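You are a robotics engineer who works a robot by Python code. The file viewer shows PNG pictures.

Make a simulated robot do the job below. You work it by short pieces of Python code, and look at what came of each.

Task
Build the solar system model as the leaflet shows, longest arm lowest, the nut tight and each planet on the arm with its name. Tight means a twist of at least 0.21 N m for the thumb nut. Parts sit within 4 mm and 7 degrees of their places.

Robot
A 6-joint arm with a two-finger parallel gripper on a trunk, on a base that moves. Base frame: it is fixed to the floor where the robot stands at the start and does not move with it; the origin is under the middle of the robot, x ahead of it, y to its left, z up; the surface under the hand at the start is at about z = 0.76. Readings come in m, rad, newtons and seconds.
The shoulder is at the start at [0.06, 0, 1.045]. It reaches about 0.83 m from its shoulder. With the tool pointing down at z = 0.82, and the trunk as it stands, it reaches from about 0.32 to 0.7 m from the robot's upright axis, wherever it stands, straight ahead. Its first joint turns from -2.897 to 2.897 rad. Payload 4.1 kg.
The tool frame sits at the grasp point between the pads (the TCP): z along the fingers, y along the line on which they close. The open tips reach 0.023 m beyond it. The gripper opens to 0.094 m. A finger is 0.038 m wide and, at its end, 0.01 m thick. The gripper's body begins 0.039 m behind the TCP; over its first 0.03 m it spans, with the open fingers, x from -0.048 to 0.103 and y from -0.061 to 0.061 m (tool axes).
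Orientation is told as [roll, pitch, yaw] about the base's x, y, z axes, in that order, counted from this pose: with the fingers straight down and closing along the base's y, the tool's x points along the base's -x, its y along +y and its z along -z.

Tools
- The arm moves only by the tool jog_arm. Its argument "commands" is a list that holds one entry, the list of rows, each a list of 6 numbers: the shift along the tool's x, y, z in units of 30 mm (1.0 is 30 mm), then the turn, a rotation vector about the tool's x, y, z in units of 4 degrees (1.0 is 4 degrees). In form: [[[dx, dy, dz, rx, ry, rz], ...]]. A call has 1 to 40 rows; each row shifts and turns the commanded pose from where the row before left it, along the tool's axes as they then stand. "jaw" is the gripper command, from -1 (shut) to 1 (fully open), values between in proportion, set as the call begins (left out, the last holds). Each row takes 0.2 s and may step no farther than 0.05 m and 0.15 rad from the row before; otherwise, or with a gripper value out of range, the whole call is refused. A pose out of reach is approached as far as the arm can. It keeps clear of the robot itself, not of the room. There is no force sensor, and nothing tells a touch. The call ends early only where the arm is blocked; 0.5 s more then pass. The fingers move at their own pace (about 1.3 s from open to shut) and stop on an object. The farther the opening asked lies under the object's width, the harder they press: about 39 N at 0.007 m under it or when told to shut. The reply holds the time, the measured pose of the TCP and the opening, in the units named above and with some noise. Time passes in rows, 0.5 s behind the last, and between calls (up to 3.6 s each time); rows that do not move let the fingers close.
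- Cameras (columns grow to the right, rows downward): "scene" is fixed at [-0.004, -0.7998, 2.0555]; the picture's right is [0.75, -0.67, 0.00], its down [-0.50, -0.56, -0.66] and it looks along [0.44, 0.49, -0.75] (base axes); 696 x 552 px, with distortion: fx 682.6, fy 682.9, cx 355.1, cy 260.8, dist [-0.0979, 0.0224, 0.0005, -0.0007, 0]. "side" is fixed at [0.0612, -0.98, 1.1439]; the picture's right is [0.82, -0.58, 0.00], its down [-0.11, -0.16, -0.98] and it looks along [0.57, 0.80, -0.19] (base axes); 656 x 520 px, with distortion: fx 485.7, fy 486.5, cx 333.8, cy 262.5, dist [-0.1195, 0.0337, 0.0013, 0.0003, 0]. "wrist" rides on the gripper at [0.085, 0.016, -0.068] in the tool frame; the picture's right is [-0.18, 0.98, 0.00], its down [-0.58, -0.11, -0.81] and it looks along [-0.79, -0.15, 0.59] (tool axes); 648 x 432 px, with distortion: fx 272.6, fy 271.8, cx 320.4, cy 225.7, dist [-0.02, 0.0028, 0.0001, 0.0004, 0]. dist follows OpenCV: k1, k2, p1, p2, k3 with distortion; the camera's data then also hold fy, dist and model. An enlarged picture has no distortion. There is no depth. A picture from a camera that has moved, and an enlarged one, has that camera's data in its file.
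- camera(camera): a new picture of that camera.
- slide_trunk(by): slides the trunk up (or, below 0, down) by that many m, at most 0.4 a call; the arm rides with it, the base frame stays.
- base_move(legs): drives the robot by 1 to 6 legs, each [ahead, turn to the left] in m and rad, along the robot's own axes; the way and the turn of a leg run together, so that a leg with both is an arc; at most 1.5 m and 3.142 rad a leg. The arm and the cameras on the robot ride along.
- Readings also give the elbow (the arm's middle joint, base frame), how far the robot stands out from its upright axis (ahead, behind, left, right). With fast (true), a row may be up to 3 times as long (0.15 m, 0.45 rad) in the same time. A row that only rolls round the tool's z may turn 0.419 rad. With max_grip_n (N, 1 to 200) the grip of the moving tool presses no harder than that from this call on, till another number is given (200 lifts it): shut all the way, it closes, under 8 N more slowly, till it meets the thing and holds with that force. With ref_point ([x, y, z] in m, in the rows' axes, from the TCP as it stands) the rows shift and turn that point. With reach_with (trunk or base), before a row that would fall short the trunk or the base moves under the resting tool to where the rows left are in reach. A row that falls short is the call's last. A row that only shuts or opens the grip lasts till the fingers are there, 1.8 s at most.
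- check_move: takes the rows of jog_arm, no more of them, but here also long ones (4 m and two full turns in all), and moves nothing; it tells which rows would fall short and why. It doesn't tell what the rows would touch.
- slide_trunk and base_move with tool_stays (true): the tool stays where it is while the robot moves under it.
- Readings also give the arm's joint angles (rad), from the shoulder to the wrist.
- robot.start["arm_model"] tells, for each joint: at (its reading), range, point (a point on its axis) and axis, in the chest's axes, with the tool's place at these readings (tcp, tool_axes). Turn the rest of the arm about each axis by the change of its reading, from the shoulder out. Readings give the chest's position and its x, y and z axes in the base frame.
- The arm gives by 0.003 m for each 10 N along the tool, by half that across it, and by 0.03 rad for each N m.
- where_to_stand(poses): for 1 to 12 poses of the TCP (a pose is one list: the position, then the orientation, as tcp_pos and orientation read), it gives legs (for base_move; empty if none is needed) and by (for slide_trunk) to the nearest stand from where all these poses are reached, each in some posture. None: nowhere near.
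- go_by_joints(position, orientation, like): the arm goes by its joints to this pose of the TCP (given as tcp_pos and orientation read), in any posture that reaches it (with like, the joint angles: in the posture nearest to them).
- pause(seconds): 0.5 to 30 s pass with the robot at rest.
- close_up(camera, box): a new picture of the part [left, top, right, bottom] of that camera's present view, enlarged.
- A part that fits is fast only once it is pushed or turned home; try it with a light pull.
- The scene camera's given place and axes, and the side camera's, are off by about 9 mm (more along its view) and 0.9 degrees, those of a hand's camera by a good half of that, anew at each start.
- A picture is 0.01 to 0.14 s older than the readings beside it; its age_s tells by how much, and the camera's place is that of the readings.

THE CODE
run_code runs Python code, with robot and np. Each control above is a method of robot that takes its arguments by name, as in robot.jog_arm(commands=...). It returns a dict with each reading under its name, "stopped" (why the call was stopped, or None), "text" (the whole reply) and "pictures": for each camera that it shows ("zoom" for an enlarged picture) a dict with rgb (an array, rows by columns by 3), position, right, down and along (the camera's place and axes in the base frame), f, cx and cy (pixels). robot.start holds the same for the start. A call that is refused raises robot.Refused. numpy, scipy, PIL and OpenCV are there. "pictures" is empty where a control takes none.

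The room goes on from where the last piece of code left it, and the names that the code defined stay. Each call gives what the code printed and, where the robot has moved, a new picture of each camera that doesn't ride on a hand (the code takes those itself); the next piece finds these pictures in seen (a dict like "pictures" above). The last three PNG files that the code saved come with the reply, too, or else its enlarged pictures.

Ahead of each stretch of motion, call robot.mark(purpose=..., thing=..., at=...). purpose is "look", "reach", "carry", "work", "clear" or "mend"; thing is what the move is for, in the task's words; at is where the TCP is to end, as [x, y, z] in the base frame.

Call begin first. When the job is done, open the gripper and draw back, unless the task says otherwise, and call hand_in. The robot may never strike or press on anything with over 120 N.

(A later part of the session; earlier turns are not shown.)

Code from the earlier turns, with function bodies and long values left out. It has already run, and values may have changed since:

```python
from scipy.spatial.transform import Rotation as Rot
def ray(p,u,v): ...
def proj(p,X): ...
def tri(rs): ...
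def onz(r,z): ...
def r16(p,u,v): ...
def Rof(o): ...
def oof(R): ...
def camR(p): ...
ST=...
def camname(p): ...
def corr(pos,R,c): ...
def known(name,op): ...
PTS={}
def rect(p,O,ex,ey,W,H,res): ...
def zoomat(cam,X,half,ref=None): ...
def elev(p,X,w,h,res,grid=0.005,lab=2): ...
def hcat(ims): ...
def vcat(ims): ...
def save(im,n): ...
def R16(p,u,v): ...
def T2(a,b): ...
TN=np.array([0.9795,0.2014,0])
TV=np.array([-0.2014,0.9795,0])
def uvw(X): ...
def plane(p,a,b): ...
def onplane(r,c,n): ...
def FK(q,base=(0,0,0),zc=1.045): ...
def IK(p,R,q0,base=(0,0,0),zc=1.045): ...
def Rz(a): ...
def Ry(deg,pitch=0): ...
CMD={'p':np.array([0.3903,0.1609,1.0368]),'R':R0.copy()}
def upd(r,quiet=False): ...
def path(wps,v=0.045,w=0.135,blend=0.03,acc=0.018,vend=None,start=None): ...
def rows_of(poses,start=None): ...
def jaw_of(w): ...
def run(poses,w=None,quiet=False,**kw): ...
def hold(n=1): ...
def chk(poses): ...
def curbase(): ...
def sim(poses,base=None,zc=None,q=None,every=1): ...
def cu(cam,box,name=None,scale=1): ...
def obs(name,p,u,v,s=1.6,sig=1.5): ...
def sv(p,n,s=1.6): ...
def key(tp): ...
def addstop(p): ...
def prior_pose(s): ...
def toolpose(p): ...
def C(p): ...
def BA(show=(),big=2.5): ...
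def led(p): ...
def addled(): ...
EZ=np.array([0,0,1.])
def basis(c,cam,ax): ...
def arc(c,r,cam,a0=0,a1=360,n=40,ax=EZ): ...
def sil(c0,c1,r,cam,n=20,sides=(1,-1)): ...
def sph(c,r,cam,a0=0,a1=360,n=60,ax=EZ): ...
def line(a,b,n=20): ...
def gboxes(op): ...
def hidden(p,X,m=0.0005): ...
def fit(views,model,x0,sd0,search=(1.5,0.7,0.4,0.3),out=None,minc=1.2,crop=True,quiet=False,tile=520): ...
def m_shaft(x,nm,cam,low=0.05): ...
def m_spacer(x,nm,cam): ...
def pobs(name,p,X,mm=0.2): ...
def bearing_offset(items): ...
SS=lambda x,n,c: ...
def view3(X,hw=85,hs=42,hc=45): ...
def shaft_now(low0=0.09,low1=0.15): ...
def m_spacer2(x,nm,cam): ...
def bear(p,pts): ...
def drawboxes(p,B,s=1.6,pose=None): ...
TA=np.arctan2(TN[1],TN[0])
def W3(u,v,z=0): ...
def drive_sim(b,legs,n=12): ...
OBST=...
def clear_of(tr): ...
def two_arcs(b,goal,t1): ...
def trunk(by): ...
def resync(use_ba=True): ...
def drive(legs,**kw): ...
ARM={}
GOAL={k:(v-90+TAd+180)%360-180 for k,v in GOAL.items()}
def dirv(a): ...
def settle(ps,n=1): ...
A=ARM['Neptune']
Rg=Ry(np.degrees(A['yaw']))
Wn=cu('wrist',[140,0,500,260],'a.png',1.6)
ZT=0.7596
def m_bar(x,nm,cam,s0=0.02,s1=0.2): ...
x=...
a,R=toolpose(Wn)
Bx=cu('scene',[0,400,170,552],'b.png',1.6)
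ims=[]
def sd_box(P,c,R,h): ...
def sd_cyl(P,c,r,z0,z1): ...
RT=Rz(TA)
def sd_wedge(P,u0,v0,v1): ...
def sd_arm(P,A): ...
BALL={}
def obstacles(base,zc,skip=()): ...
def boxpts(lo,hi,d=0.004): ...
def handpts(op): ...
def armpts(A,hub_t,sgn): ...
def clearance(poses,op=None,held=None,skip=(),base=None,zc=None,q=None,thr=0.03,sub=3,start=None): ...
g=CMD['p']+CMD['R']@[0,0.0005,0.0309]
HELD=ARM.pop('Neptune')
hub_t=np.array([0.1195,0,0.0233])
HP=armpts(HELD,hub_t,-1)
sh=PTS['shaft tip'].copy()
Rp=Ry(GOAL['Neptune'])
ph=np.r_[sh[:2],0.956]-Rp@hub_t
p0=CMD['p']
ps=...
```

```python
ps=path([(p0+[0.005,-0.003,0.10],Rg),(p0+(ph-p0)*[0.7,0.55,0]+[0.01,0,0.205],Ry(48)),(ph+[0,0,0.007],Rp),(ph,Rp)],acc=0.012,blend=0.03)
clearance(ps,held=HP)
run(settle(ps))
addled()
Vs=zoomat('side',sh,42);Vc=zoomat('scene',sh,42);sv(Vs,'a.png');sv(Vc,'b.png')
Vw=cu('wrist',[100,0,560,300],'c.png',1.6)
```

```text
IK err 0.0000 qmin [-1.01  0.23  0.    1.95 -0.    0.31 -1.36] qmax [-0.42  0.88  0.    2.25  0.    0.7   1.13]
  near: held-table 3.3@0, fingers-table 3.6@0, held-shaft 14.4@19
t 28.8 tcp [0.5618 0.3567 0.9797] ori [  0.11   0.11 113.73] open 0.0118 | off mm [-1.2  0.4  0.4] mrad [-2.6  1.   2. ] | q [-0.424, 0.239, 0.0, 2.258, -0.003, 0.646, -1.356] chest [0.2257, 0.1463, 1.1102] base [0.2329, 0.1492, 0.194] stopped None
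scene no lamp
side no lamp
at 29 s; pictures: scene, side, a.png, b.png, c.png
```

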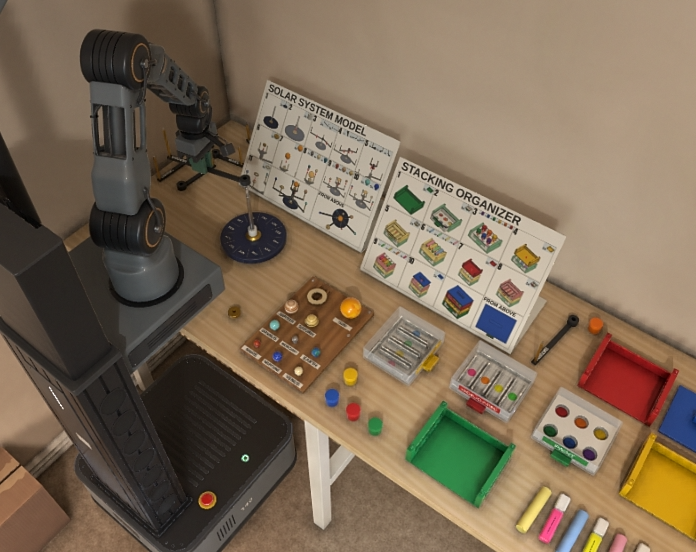

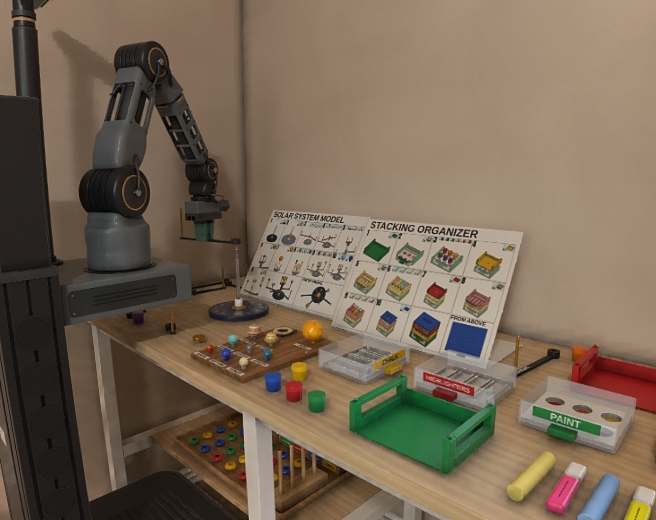

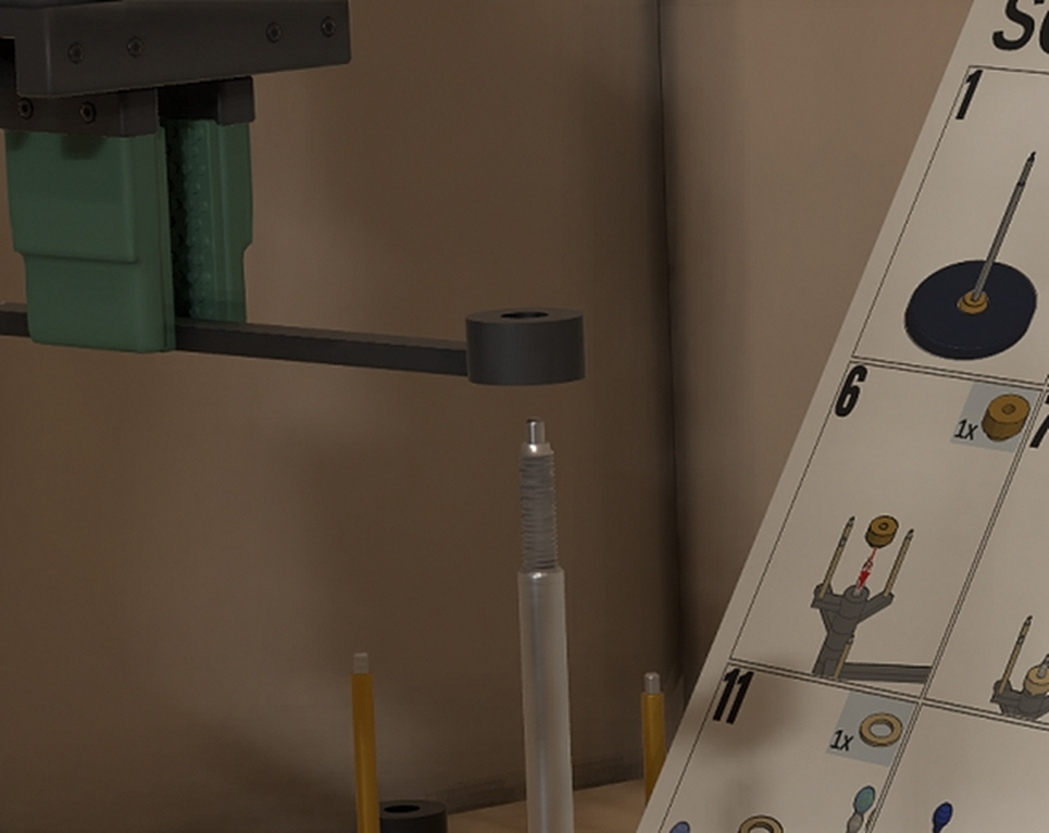

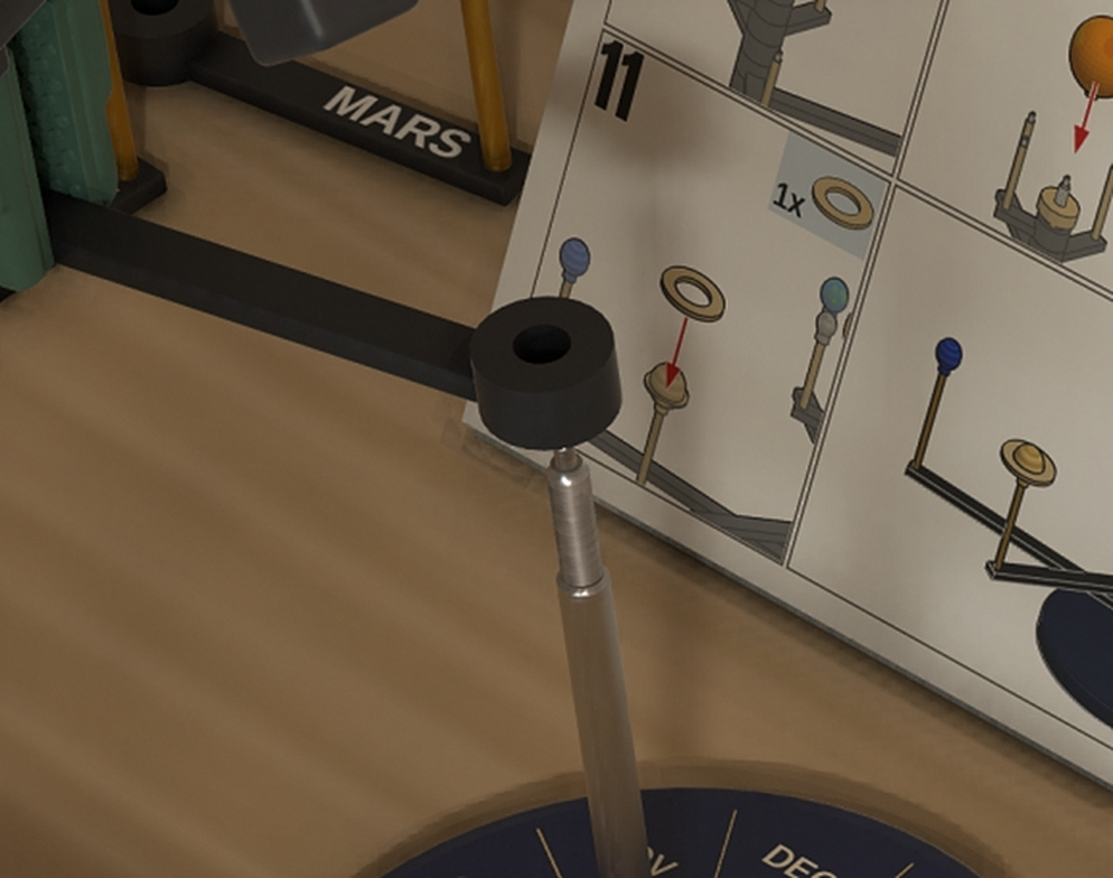

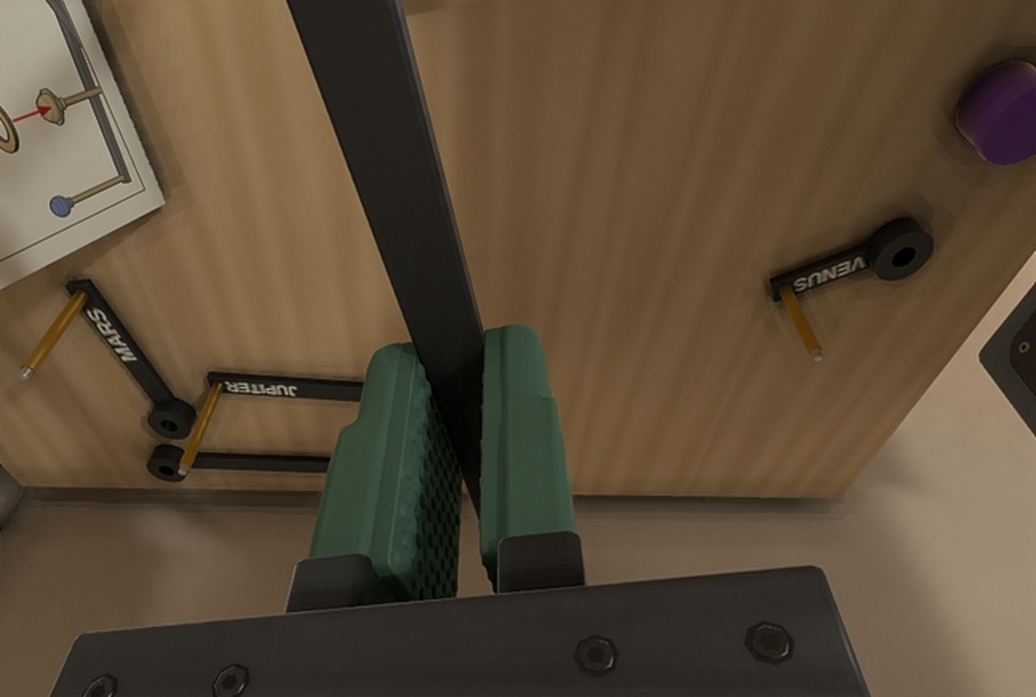

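```python
for k,u,v,s in[('ven hub',903,257,2),('mars hub',169,425,2),('ura hub',166,470,2),('L nep3',60,206,2),('mars tip',23,377,3),('jup tip',181,474,3),('ven tip',818,358,3)]: obs(k,Vw,u,v,sig=s)
for i,(u,v) in enumerate([(327,27),(274,33),(135,46),(75,52)]): obs('T:s%d'%(i+1),Vs,u,v,sig=1.5)
BA(show=['shaft tip','ven hub','ura hub','ura tip','mars hub','jup hub'])
sh=PTS['shaft tip'].copy()
def unit(v): return v/np.linalg.norm(v)
def m_hub(x,nm,cam,yaw=None,hole=True):
    "x: top centre, radius, hole radius, lean x, lean y"
    c=np.array(x[:3]);ax=unit(np.array([x[5],x[6],1]));b=c-ax*0.014
    if nm=='side': cur=arc(c,x[3],cam,110,250,24,ax=ax)+arc(b,x[3],cam,-70,70,24,ax=ax)+sil(b+ax*.001,c-ax*.001,x[3],cam,12)
    elif nm=='scene': cur=arc(c,x[3],cam,85,275,36,ax=ax)+arc(b,x[3],cam,-85,85,36,ax=ax)+sil(b+ax*.001,c-ax*.001,x[3],cam,8)+(arc(c,x[4],cam,ax=ax,n=24) if hole else [])
    else: cur=arc(c,x[3],cam,ax=ax,n=60)+arc(b,x[3],cam,-80,80,36,ax=ax)+(arc(c,x[4],cam,ax=ax,n=40) if hole else [])
    return cur
def m_shaft2(x,nm,cam):
    c=np.array(x[:3]);z=lambda d:c-EZ*d
    return sph(z(0.002),0.002,cam,-80,80,14)+sil(z(0.011),z(0.030),0.0039,cam,8)+sil(z(0.037),z(0.07),x[3],cam,30)+arc(z(x[4]),0.0039,cam,-60,60,14)
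a,R=toolpose(Vs)
xh=fit([Vs,Vc],m_hub,[*(a+R@(hub_t-[0,0,0.014])),0.013,0.00525,0,0],[.003,.003,.003,.0002,.0002,.01,.01],search=(2,1,0.6,0.4));i1=fit.img
print('hub bottom in tool',R.T@(xh[:3]-EZ*0.014-a))
Ps=zoomat('side',np.r_[sh[:2],0.79],42);Pc=zoomat('scene',np.r_[sh[:2],0.79],42)
def m_sp3(x,nm,cam):
    c=np.array(x[:3]);b=c-EZ*0.02
    return arc(c,x[3],cam,60,140,14)+arc(c,x[3],cam,220,300,14)+sil(b+EZ*.001,c-EZ*.001,x[3],cam,14)+arc(b,x[3],cam,-75,75,30)
xsp=fit([Ps,Pc],m_sp3,[*sh[:2],0.8016,0.011],[.003,.003,.003,.0003],search=(1.5,1,0.6,0.4));i2=fit.img
def m_col(x,nm,cam):
    c=np.array(x[:3]);return arc(c,x[3],cam,-100,100,50)
xc=fit([Ps,Pc],m_col,[*sh[:2],0.7755,0.020],[.003,.003,.003,.001],search=(1.5,1,0.6,0.4));i3=fit.img
rodtop=xh[:3]-EZ*0.014+HELD['L']*dirv(np.radians(GOAL['Neptune']))
Qs=zoomat('side',rodtop+EZ*0.045,42);Qc=zoomat('scene',rodtop+EZ*0.045,42)
def m_rod(x,nm,cam,H=0.093,lo=0.012,hi=0.008):
    "x: foot, lean x, lean y"
    c=np.array(x[:3]);ax=unit(np.array([x[3],x[4],1]));return sil(c+ax*lo,c+ax*(H-hi),0.003,cam,40)+sph(c+ax*(H-0.002),0.002,cam,-80,80,12,ax=ax)
xr=fit([Qs,Qc],m_rod,[*rodtop,0,0],[.003,.003,.003,.02,.02],search=(2,1,0.6,0.4));i4=fit.img
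save(hcat([i1,i4]),'a.png');save(vcat([i2,i3]),'b.png')
```

```text
scene [-1.3  6.7 -0.4] [-0.107  0.742 -0.421] sd [1.6 1.5 1.7] [0.05 0.06 0.05]
side [ 5.3 -1.8  8. ] [ 0.8   -0.026  0.164] sd [1.4 1.1 1.4] [0.05 0.06 0.05]
wrist [ 5.6  2.4 -6.4] [ 0.394 -0.332  0.059] sd [0.2 0.3 0.3] [0.06 0.06 0.05]
last stop [ 0.09 -0.11  0.19 -0.06  0.07 -0.2 ]
jup hub [0.576  0.5358 0.7736] [0.6 0.7 0.5]
mars hub [0.724  0.5863 0.7735] [0.7 0.8 0.5]
shaft tip [0.6108 0.2467 0.9465] [0.3 0.4 0.4]
ura hub [0.7351 0.6347 0.7735] [0.8 0.9 0.6]
ura tip [0.5463 0.6026 0.8473] [0.9 1.9 1.1]
ven hub [0.345  0.3811 0.7735] [0.6 0.7 0.5]
cost 64.4 246
 fit [609.6  247.42 970.12  12.86   5.18  -0.46   6.  ] sd [0.04 0.06 0.04 0.03 0.05 3.44 3.54] | side 64/72 med 0.03mm; scene 112/112 med 0.03mm
hub bottom in tool [0.1201 0.0008 0.0235]
 fit [610.4  246.21 801.42  10.97] sd [0.04 0.07 0.05 0.02] | side 85/86 med 0.05mm; scene 83/86 med 0.02mm
 fit [610.55 246.26 775.57  19.69] sd [0.06 0.1  0.06 0.04] | side 50/50 med 0.05mm; scene 50/50 med 0.04mm
 fit [524.51 445.74 954.62  -1.58  -4.64] sd [ 0.35  0.88  0.11  4.07 10.01] | side 79/92 med 0.14mm; scene 71/92 med 0.14mm
at 29 s; pictures: a.png, b.png
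```

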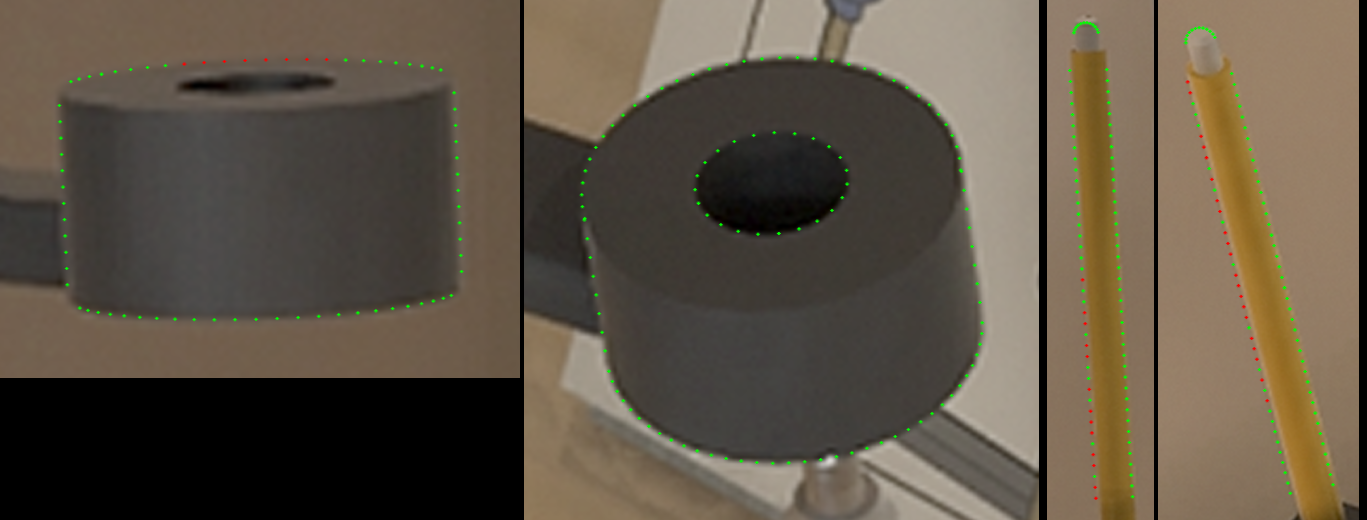

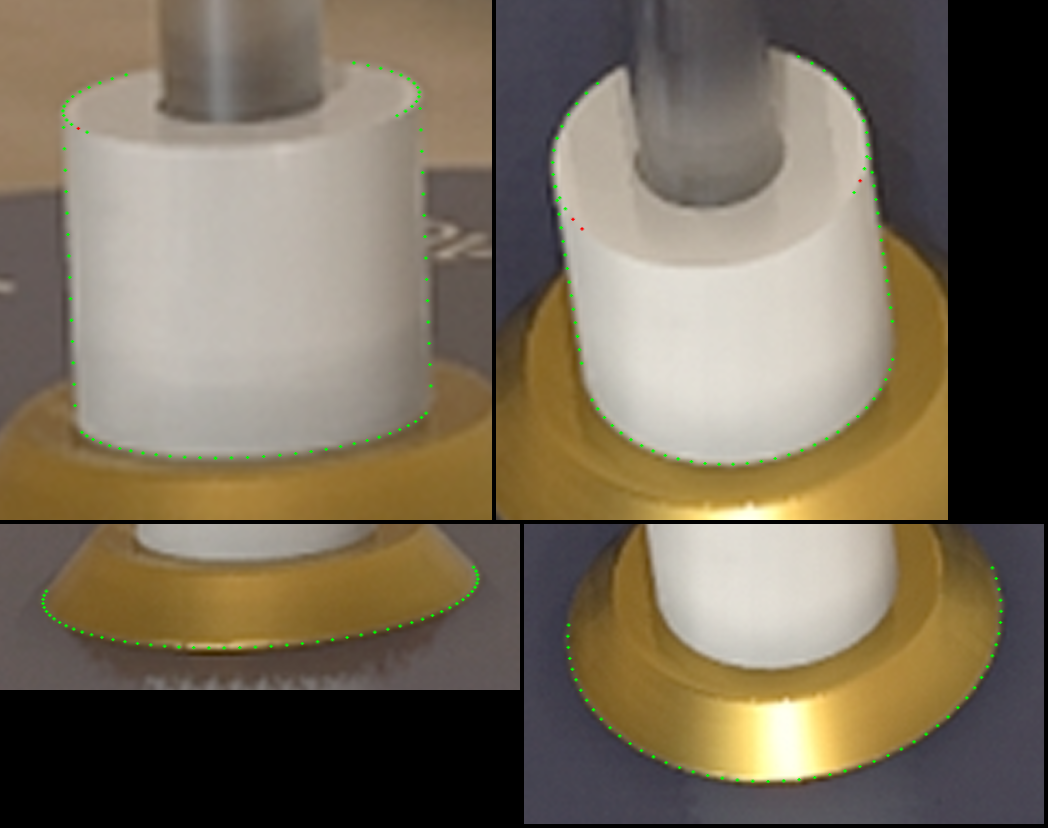

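```python
def shaft_xy(z): return np.array([0.6105,0.24625])+np.clip((z-0.79)/0.156,0,1.1)*np.array([0.0003,0.0004])
def m_hub_on(x,nm,cam):
    c=np.array(x[:3]);ax=unit(np.array([x[5],x[6],1]));b=c-ax*0.014
    if nm=='side': return arc(c,x[3],cam,95,150,12,ax=ax)+arc(c,x[3],cam,210,265,12,ax=ax)+arc(b,x[3],cam,-70,70,24,ax=ax)+sil(b+ax*.001,c-ax*.001,x[3],cam,12)
    if nm=='scene': return arc(c,x[3],cam,85,150,18,ax=ax)+arc(c,x[3],cam,210,275,18,ax=ax)+arc(b,x[3],cam,-85,85,36,ax=ax)+sil(b+ax*.001,c-ax*.001,x[3],cam,8)
    return arc(c,x[3],cam,-150,150,60,ax=ax)+arc(b,x[3],cam,-80,80,36,ax=ax)
def hub_now(on=True,out='a.png',cams=('side','scene')):
    X=ST['pos']+ST['R']@(hub_t-[0,0,0.014])
    V=[zoomat(c,X,42) for c in cams]
    x=fit(V,m_hub_on if on else m_hub,[*X,0.01286,0.0052,0,0],[.003,.003,.003,.0001,.0002,.01,.01],search=(2,1,0.6,0.4),out=out)
    a,R=toolpose(V[0]);d=shaft_xy(x[2])-x[:2]
    print('hub bottom z %.1f'%((x[2]-0.014)*1000),'to axis mm',np.round(d*1000,2),'in tool',np.round(R.T@(x[:3]-EZ*0.014-a)*1000,1),'hub-cmd',np.round((x[:3]-EZ*0.014-CMD['p']-CMD['R']@hub_t)*1000,2));hub_now.V=V
    return x,d
def down(d,zs,R=None,**kw):
    p0=CMD['p']+np.r_[d,0];R=CMD['R'] if R is None else R
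    return run([(p0-EZ*z,R) for z in zs],**kw)
d=shaft_xy(0.93)-xh[:2];print(d)
down(d,[0.004,0.011,0.021,0.031,0.037,0.038])
x,d=hub_now()
```

```text
[ 0.0012 -0.0008]
t 30.3 tcp [0.5637 0.3565 0.9422] ori [  0.     0.06 113.62] open 0.0118 | off mm [-0.5  1.   0.9] mrad [-0.9 -0.4 -0. ] | q [-0.417, 0.346, 0.0, 2.265, -0.003, 0.532, -1.361] chest [0.2258, 0.1462, 1.1102] base [0.2329, 0.1492, 0.194] stopped None
 fit [611.82 245.8  932.37  12.86   5.2   -0.25   6.52] sd [0.05 0.07 0.04 0.02 0.2  3.77 4.12] | side 72/72 med 0.06mm; scene 88/88 med 0.03mm
hub bottom z 918.4 to axis mm [-1.05  0.82] in tool [120.7   0.3  23.9] hub-cmd [-0.24 -0.25  0.37]
at 30 s; pictures: scene, side, a.png
```

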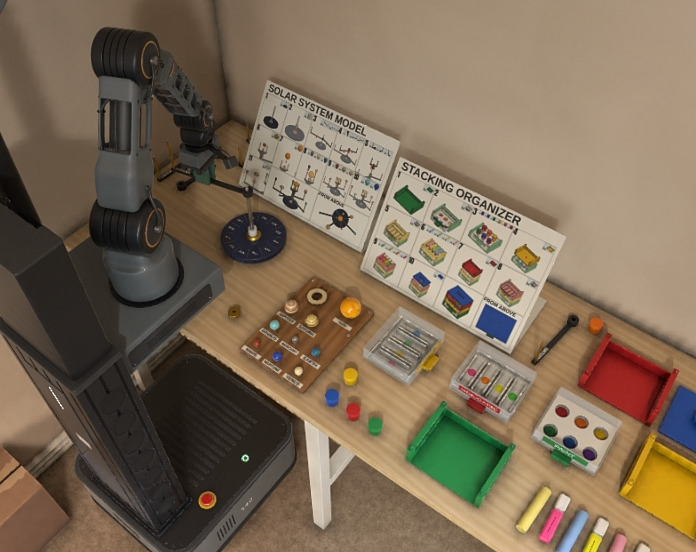

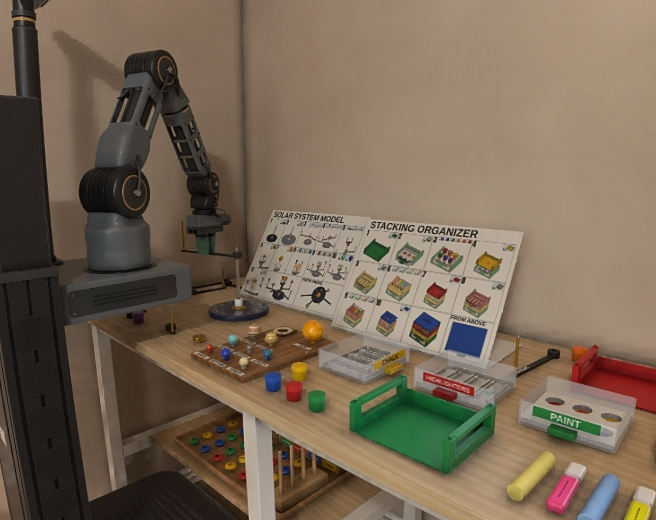

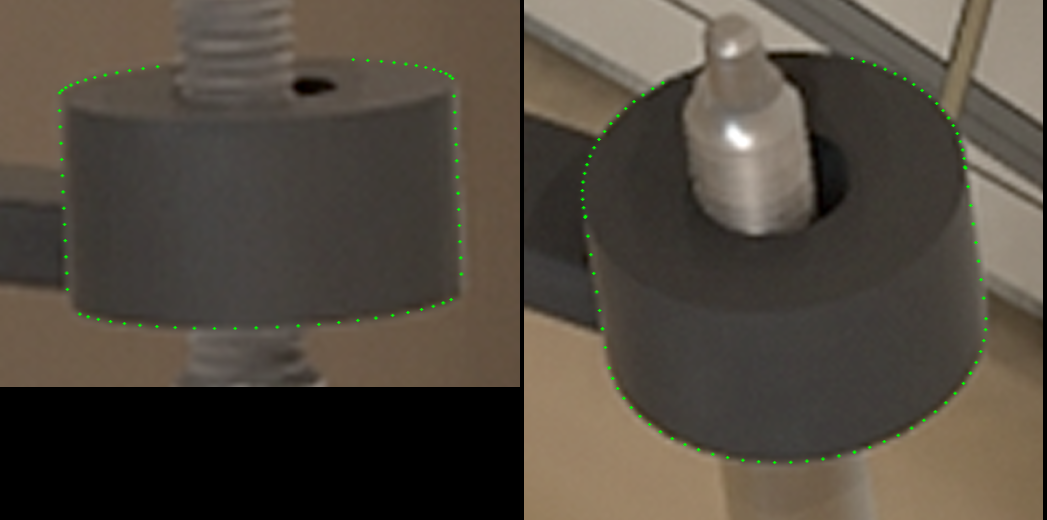

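```python
down(d,[0.001,0.0025,0.005,0.008,0.013,0.019,0.024,0.025])
x,d=hub_now()
```

```text
t 32.0 tcp [0.5616 0.3577 0.917 ] ori [  0.     0.17 113.85] open 0.0118 | off mm [-1.5  1.3  0.7] mrad [-2.7 -1.2  4. ] | q [-0.422, 0.417, 0.0, 2.267, -0.005, 0.457, -1.356] chest [0.2258, 0.1462, 1.1102] base [0.2329, 0.1492, 0.194] stopped None
 fit [610.49 246.78 907.24  12.84   5.2    0.11   4.83] sd [0.05 0.07 0.04 0.03 0.2  3.86 4.  ] | side 71/72 med 0.04mm; scene 87/88 med 0.04mm
hub bottom z 893.2 to axis mm [ 0.24 -0.23] in tool [121.1   0.1  24.1] hub-cmd [-0.52 -0.08  0.24]
at 32 s; pictures: scene, side, a.png
```

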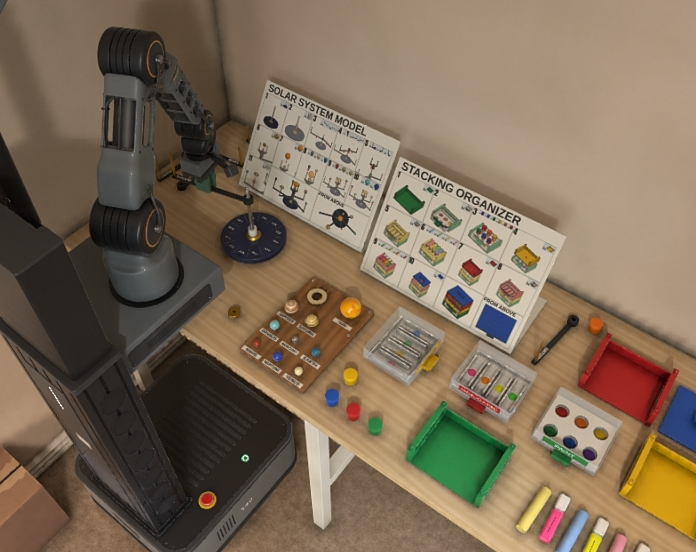

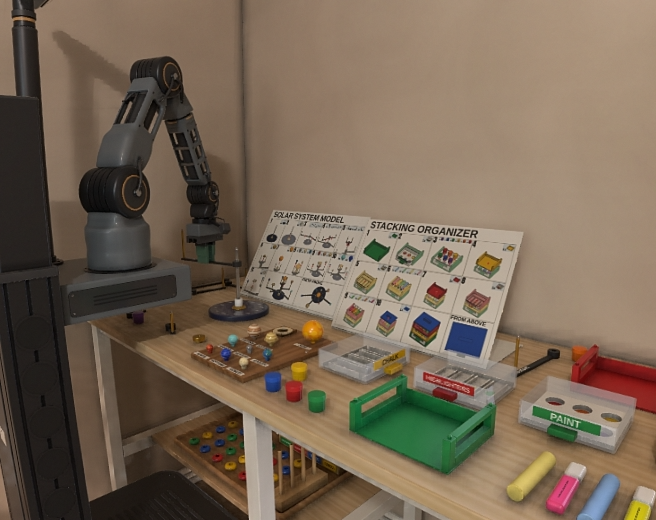

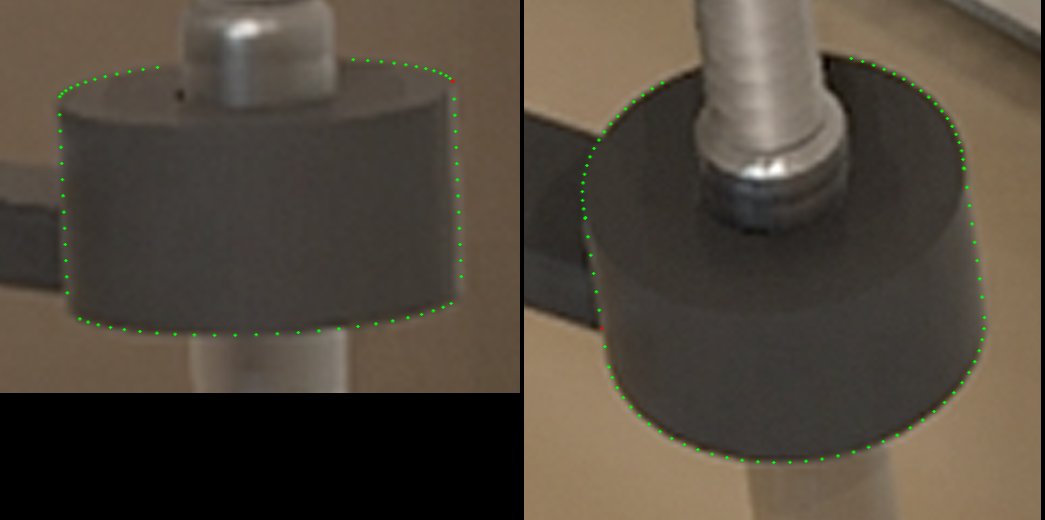

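```python
down(np.array([0.0005,-0.0005]),[0.004,0.011,0.020,0.030,0.040,0.049,0.054,0.055])
x,d=hub_now()
Vs=zoomat('side',np.r_[sh[:2],0.88]+[-0.02,0.04,0],60);sv(Vs,'b.png')
```

```text
t 34.0 tcp [0.5639 0.3559 0.8632] ori [  0.06   0.17 113.45] open 0.0118 | off mm [0.3 0.  1.9] mrad [-3.1 -0.3 -3. ] | q [-0.419, 0.588, 0.0, 2.241, -0.007, 0.314, -1.351] chest [0.2255, 0.1463, 1.1102] base [0.2329, 0.1492, 0.194] stopped None
 fit [610.64 246.28 853.6   12.89   5.2   -7.63  10.68] sd [0.06 0.08 0.05 0.03 0.2  4.6  4.83] | side 72/72 med 0.06mm; scene 85/88 med 0.06mm
hub bottom z 839.6 to axis mm [-0.02  0.14] in tool [119.1   0.7  24. ] hub-cmd [-0.87 -0.09  1.6 ]
at 34 s; pictures: scene, side, a.png, b.png
```

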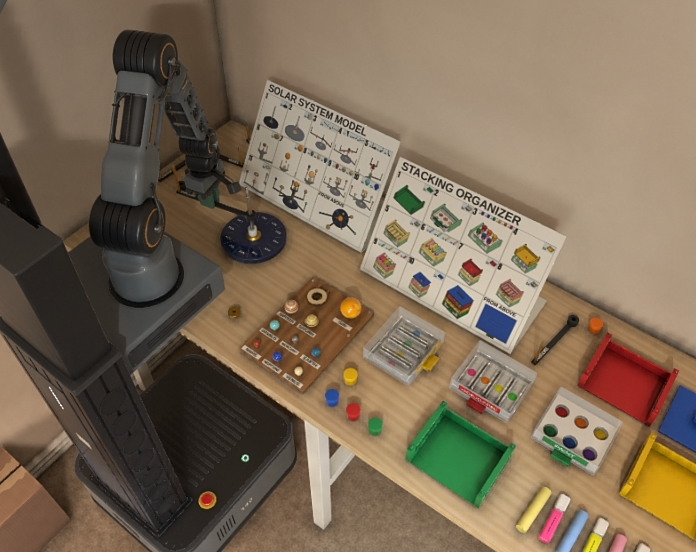

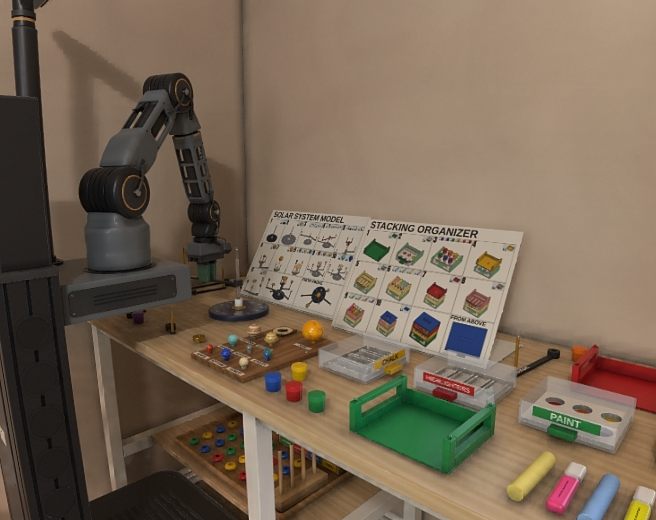

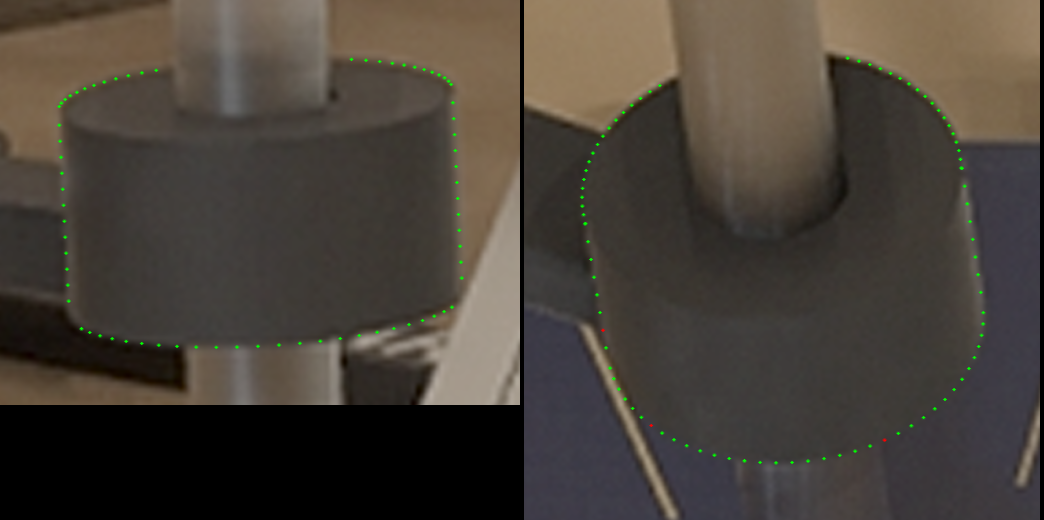

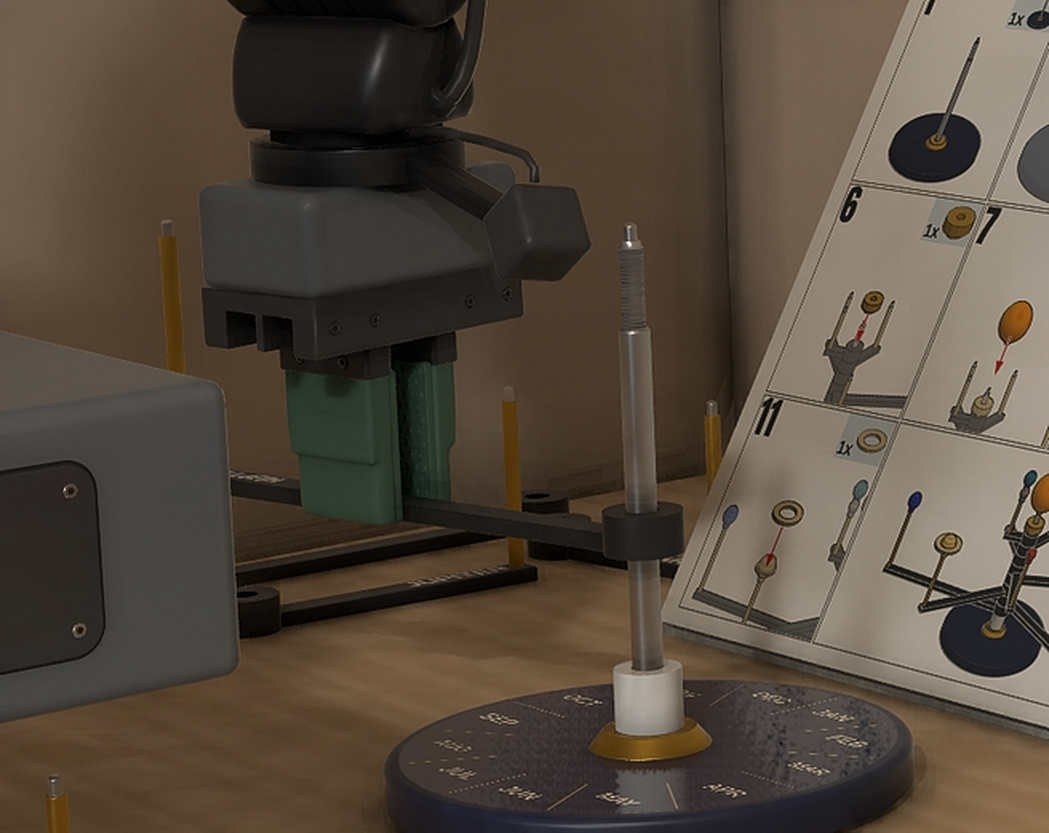

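```python
down(np.array([-0.0005,0.0003]),[0.003,0.009,0.017,0.025,0.031,0.035,0.0368])
x,d=hub_now()
```

```text
t 35.7 tcp [0.5627 0.3567 0.8249] ori [  0.06   0.17 113.56] open 0.0118 | off mm [-0.4  0.5  0.4] mrad [-3.1 -0.3 -1. ] | q [-0.422, 0.709, 0.0, 2.208, -0.014, 0.225, -1.346] chest [0.2258, 0.1463, 1.1102] base [0.2329, 0.1492, 0.194] stopped None
 fit [610.73 246.79 816.26  12.9    5.2   -5.66 -15.74] sd [0.07 0.09 0.07 0.03 0.2  5.7  7.37] | side 72/72 med 0.14mm; scene 87/88 med 0.08mm
hub bottom z 802.3 to axis mm [-0.17 -0.47] in tool [119.9  -0.1  23. ] hub-cmd [-0.29  0.13  1.06]
at 36 s; pictures: scene, side, a.png
```

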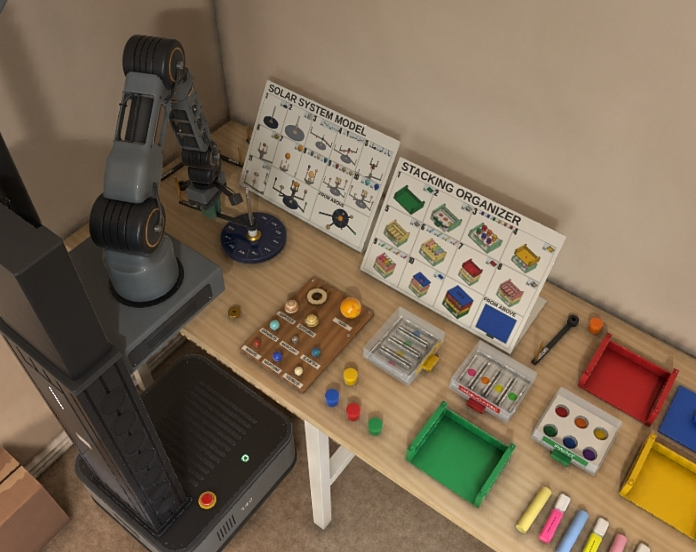

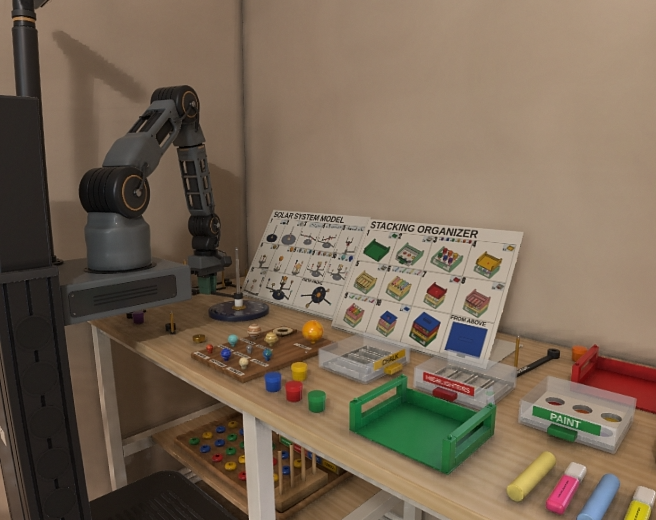

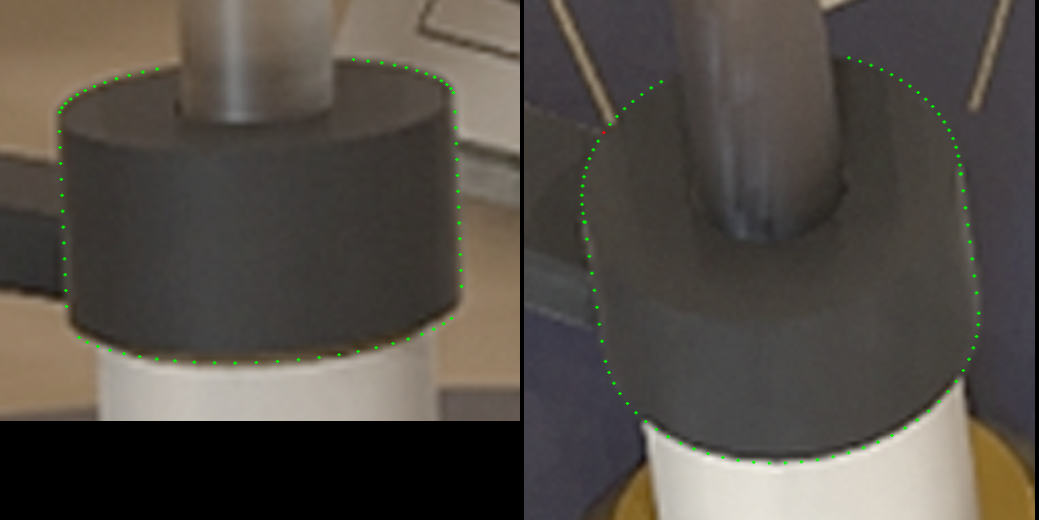

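```python
robot.mark(purpose='clear',thing='Neptune arm',at=[0.563,0.356,0.93])
run([(CMD['p']-EZ*0.001,CMD['R'])],w=0.026)
ZS=0.8014
def placed(name,k,yaw=None):
    HELD['hub']=np.r_[shaft_xy(ZS+0.014*k),ZS+0.014*(k+1)];HELD['yaw']=np.radians(GOAL[name] if yaw is None else yaw);ARM[name]=HELD
placed('Neptune',0)
def refresh():
    for n,k in dict(Uranus='ura',Jupiter='jup',Mars='mars',Earth='earth',Venus='ven',Mercury='mer').items():
        if n in ARM and ARM[n]['hub'][2]<0.78:
            h,t=PTS[k+' hub'],PTS[k+' tip'];d_=(t-h)[:2];ARM[n].update(hub=h.copy(),yaw=np.arctan2(d_[1],d_[0]))
refresh()
A=ARM['Uranus'];g=A['hub']+0.065*dirv(A['yaw']);g[2]=ZT+0.0012
Rg=Rot.from_rotvec(TN*np.radians(3)).as_matrix()@Ry(np.degrees(A['yaw'])+180)
g=g-Rg@[0,0,0.023];print(g,uvw(g),uvw(g-Rg[:,2]*0.177))
p0=CMD['p']
ps=path([(p0+[-0.004,0.008,0.115],CMD['R']),(g+[0,-0.03,0.17],Ry(30)),(g+[0,-0.004,0.09],Rg),(g+[0,0,0.028],Rg)],acc=0.012)
chk(ps);clearance(ps,op=0.026)
clearance([(g,Rg)],op=0.026,start=ps[-1]);
```

```text
t 36.4 tcp [0.5629 0.3565 0.8249] ori [ -0.06   0.23 113.62] open 0.0257 | off mm [-0.2  0.3  1.4] mrad [-3.3 -2.5 -0. ] | q [-0.422, 0.712, 0.0, 2.208, -0.012, 0.223, -1.347] chest [0.2257, 0.1462, 1.1102] base [0.2329, 0.1492, 0.194] stopped None
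[0.6713 0.6227 0.7838] [0.7829 0.4747 0.7838] [0.7829 0.4654 0.9605]
21 rows: every row is in reach
IK err 0.0000 qmin [-0.66  0.39  0.    0.94 -0.    0.25 -1.36] qmax [-0.42  1.28  0.    2.25  0.05  1.02  0.66]
  near: camera-shaft 4.8@0, fingers-Neptune arm 5.4@0, body-wallL 8.5@20, wrist-wallL 11.9@20, camera-wallL 21.7@20, body-Jupiter arm 22.1@20, fingers-Uranus arm 23.3@20, fingers-Mars arm 26.4@20, camera-Uranus arm 27.9@20, fingers-table 28.0@20, fingers-wallL 29.1@20
IK err 0.0000 qmin [-0.66  1.35  0.    0.89  0.05  0.87  0.66] qmax [-0.66  1.35  0.    0.89  0.05  0.87  0.66]
  near: fingers-table -0.0@0, fingers-Uranus arm 5.8@0, body-wallL 8.5@0, wrist-wallL 11.9@0, camera-Uranus arm 14.0@0, body-Jupiter arm 18.5@0, fingers-Mars arm 20.4@0, camera-wallL 21.7@0, fingers-wallL 29.1@0
at 36 s; pictures: scene, side
```

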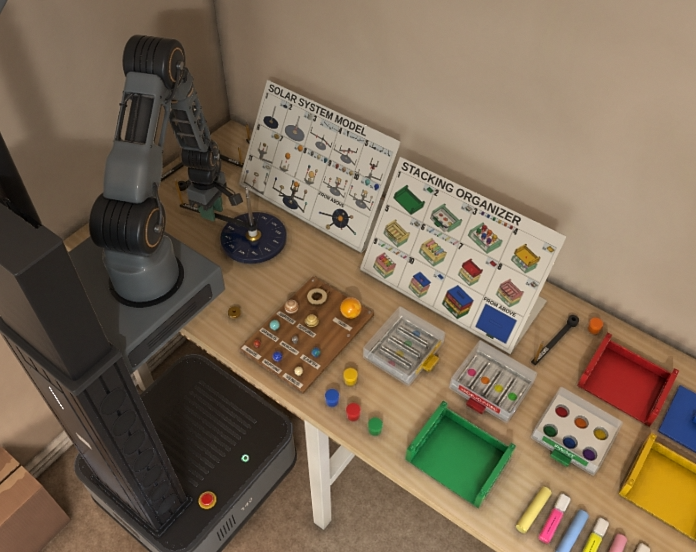

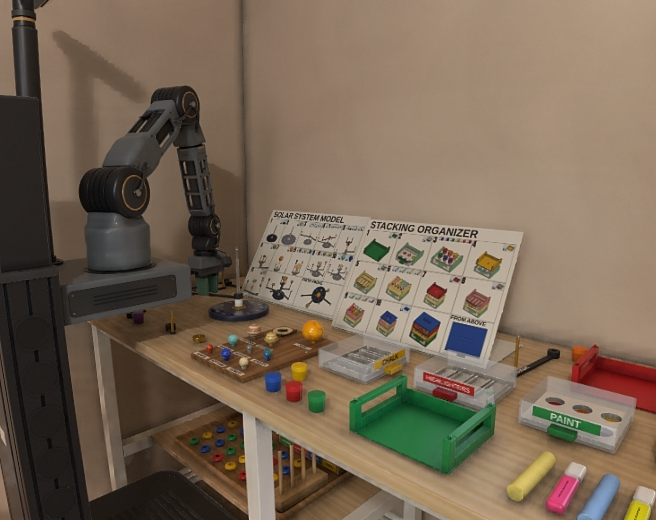

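```python
robot.mark(purpose='reach',thing='Uranus arm',at=[float(t) for t in g])
ps=path([(p0+[-0.004,0.008,0.115],CMD['R']),(g+[0,-0.035,0.165],Ry(30)),(g-TV*0.009+[0,0,0.075],Rg),(g-TV*0.008+[0,0,0.045],Rg)],acc=0.012)
clearance(ps,op=0.026)
run(settle(ps))
addled()
Wn=cu('wrist',[140,0,560,290],'a.png',1.6)
sv(zoomat('scene',ST['pos']+[0,0,0.06],70),'b.png')
Vs=zoomat('side',np.r_[sh[:2],0.83]+[-0.03,0.08,0],60);sv(Vs,'c.png')
```

```text
IK err 0.0000 qmin [-0.65  0.39  0.    1.01 -0.    0.25 -1.36] qmax [-0.42  1.22  0.    2.25  0.05  1.    0.65]
  near: camera-shaft 4.8@0, fingers-Neptune arm 5.4@0, body-wallL 16.5@19, wrist-wallL 19.7@19, body-Jupiter arm 29.7@19, camera-wallL 29.7@19
t 40.8 tcp [0.6725 0.6147 0.8284] ori [3.09 0.06 9.74] open 0.0257 | off mm [-0.4 -0.1 -0.4] mrad [ 1.8 -0.5  1.5] | q [-0.654, 1.213, 0.0, 1.023, 0.056, 0.874, 0.649] chest [0.2258, 0.1463, 1.1102] base [0.2329, 0.1492, 0.194] stopped None
scene lamp off mm [ 0.27 -0.04]
side lamp off mm [ 0.31 -0.18]
at 41 s; pictures: scene, side, a.png, b.png, c.png
```

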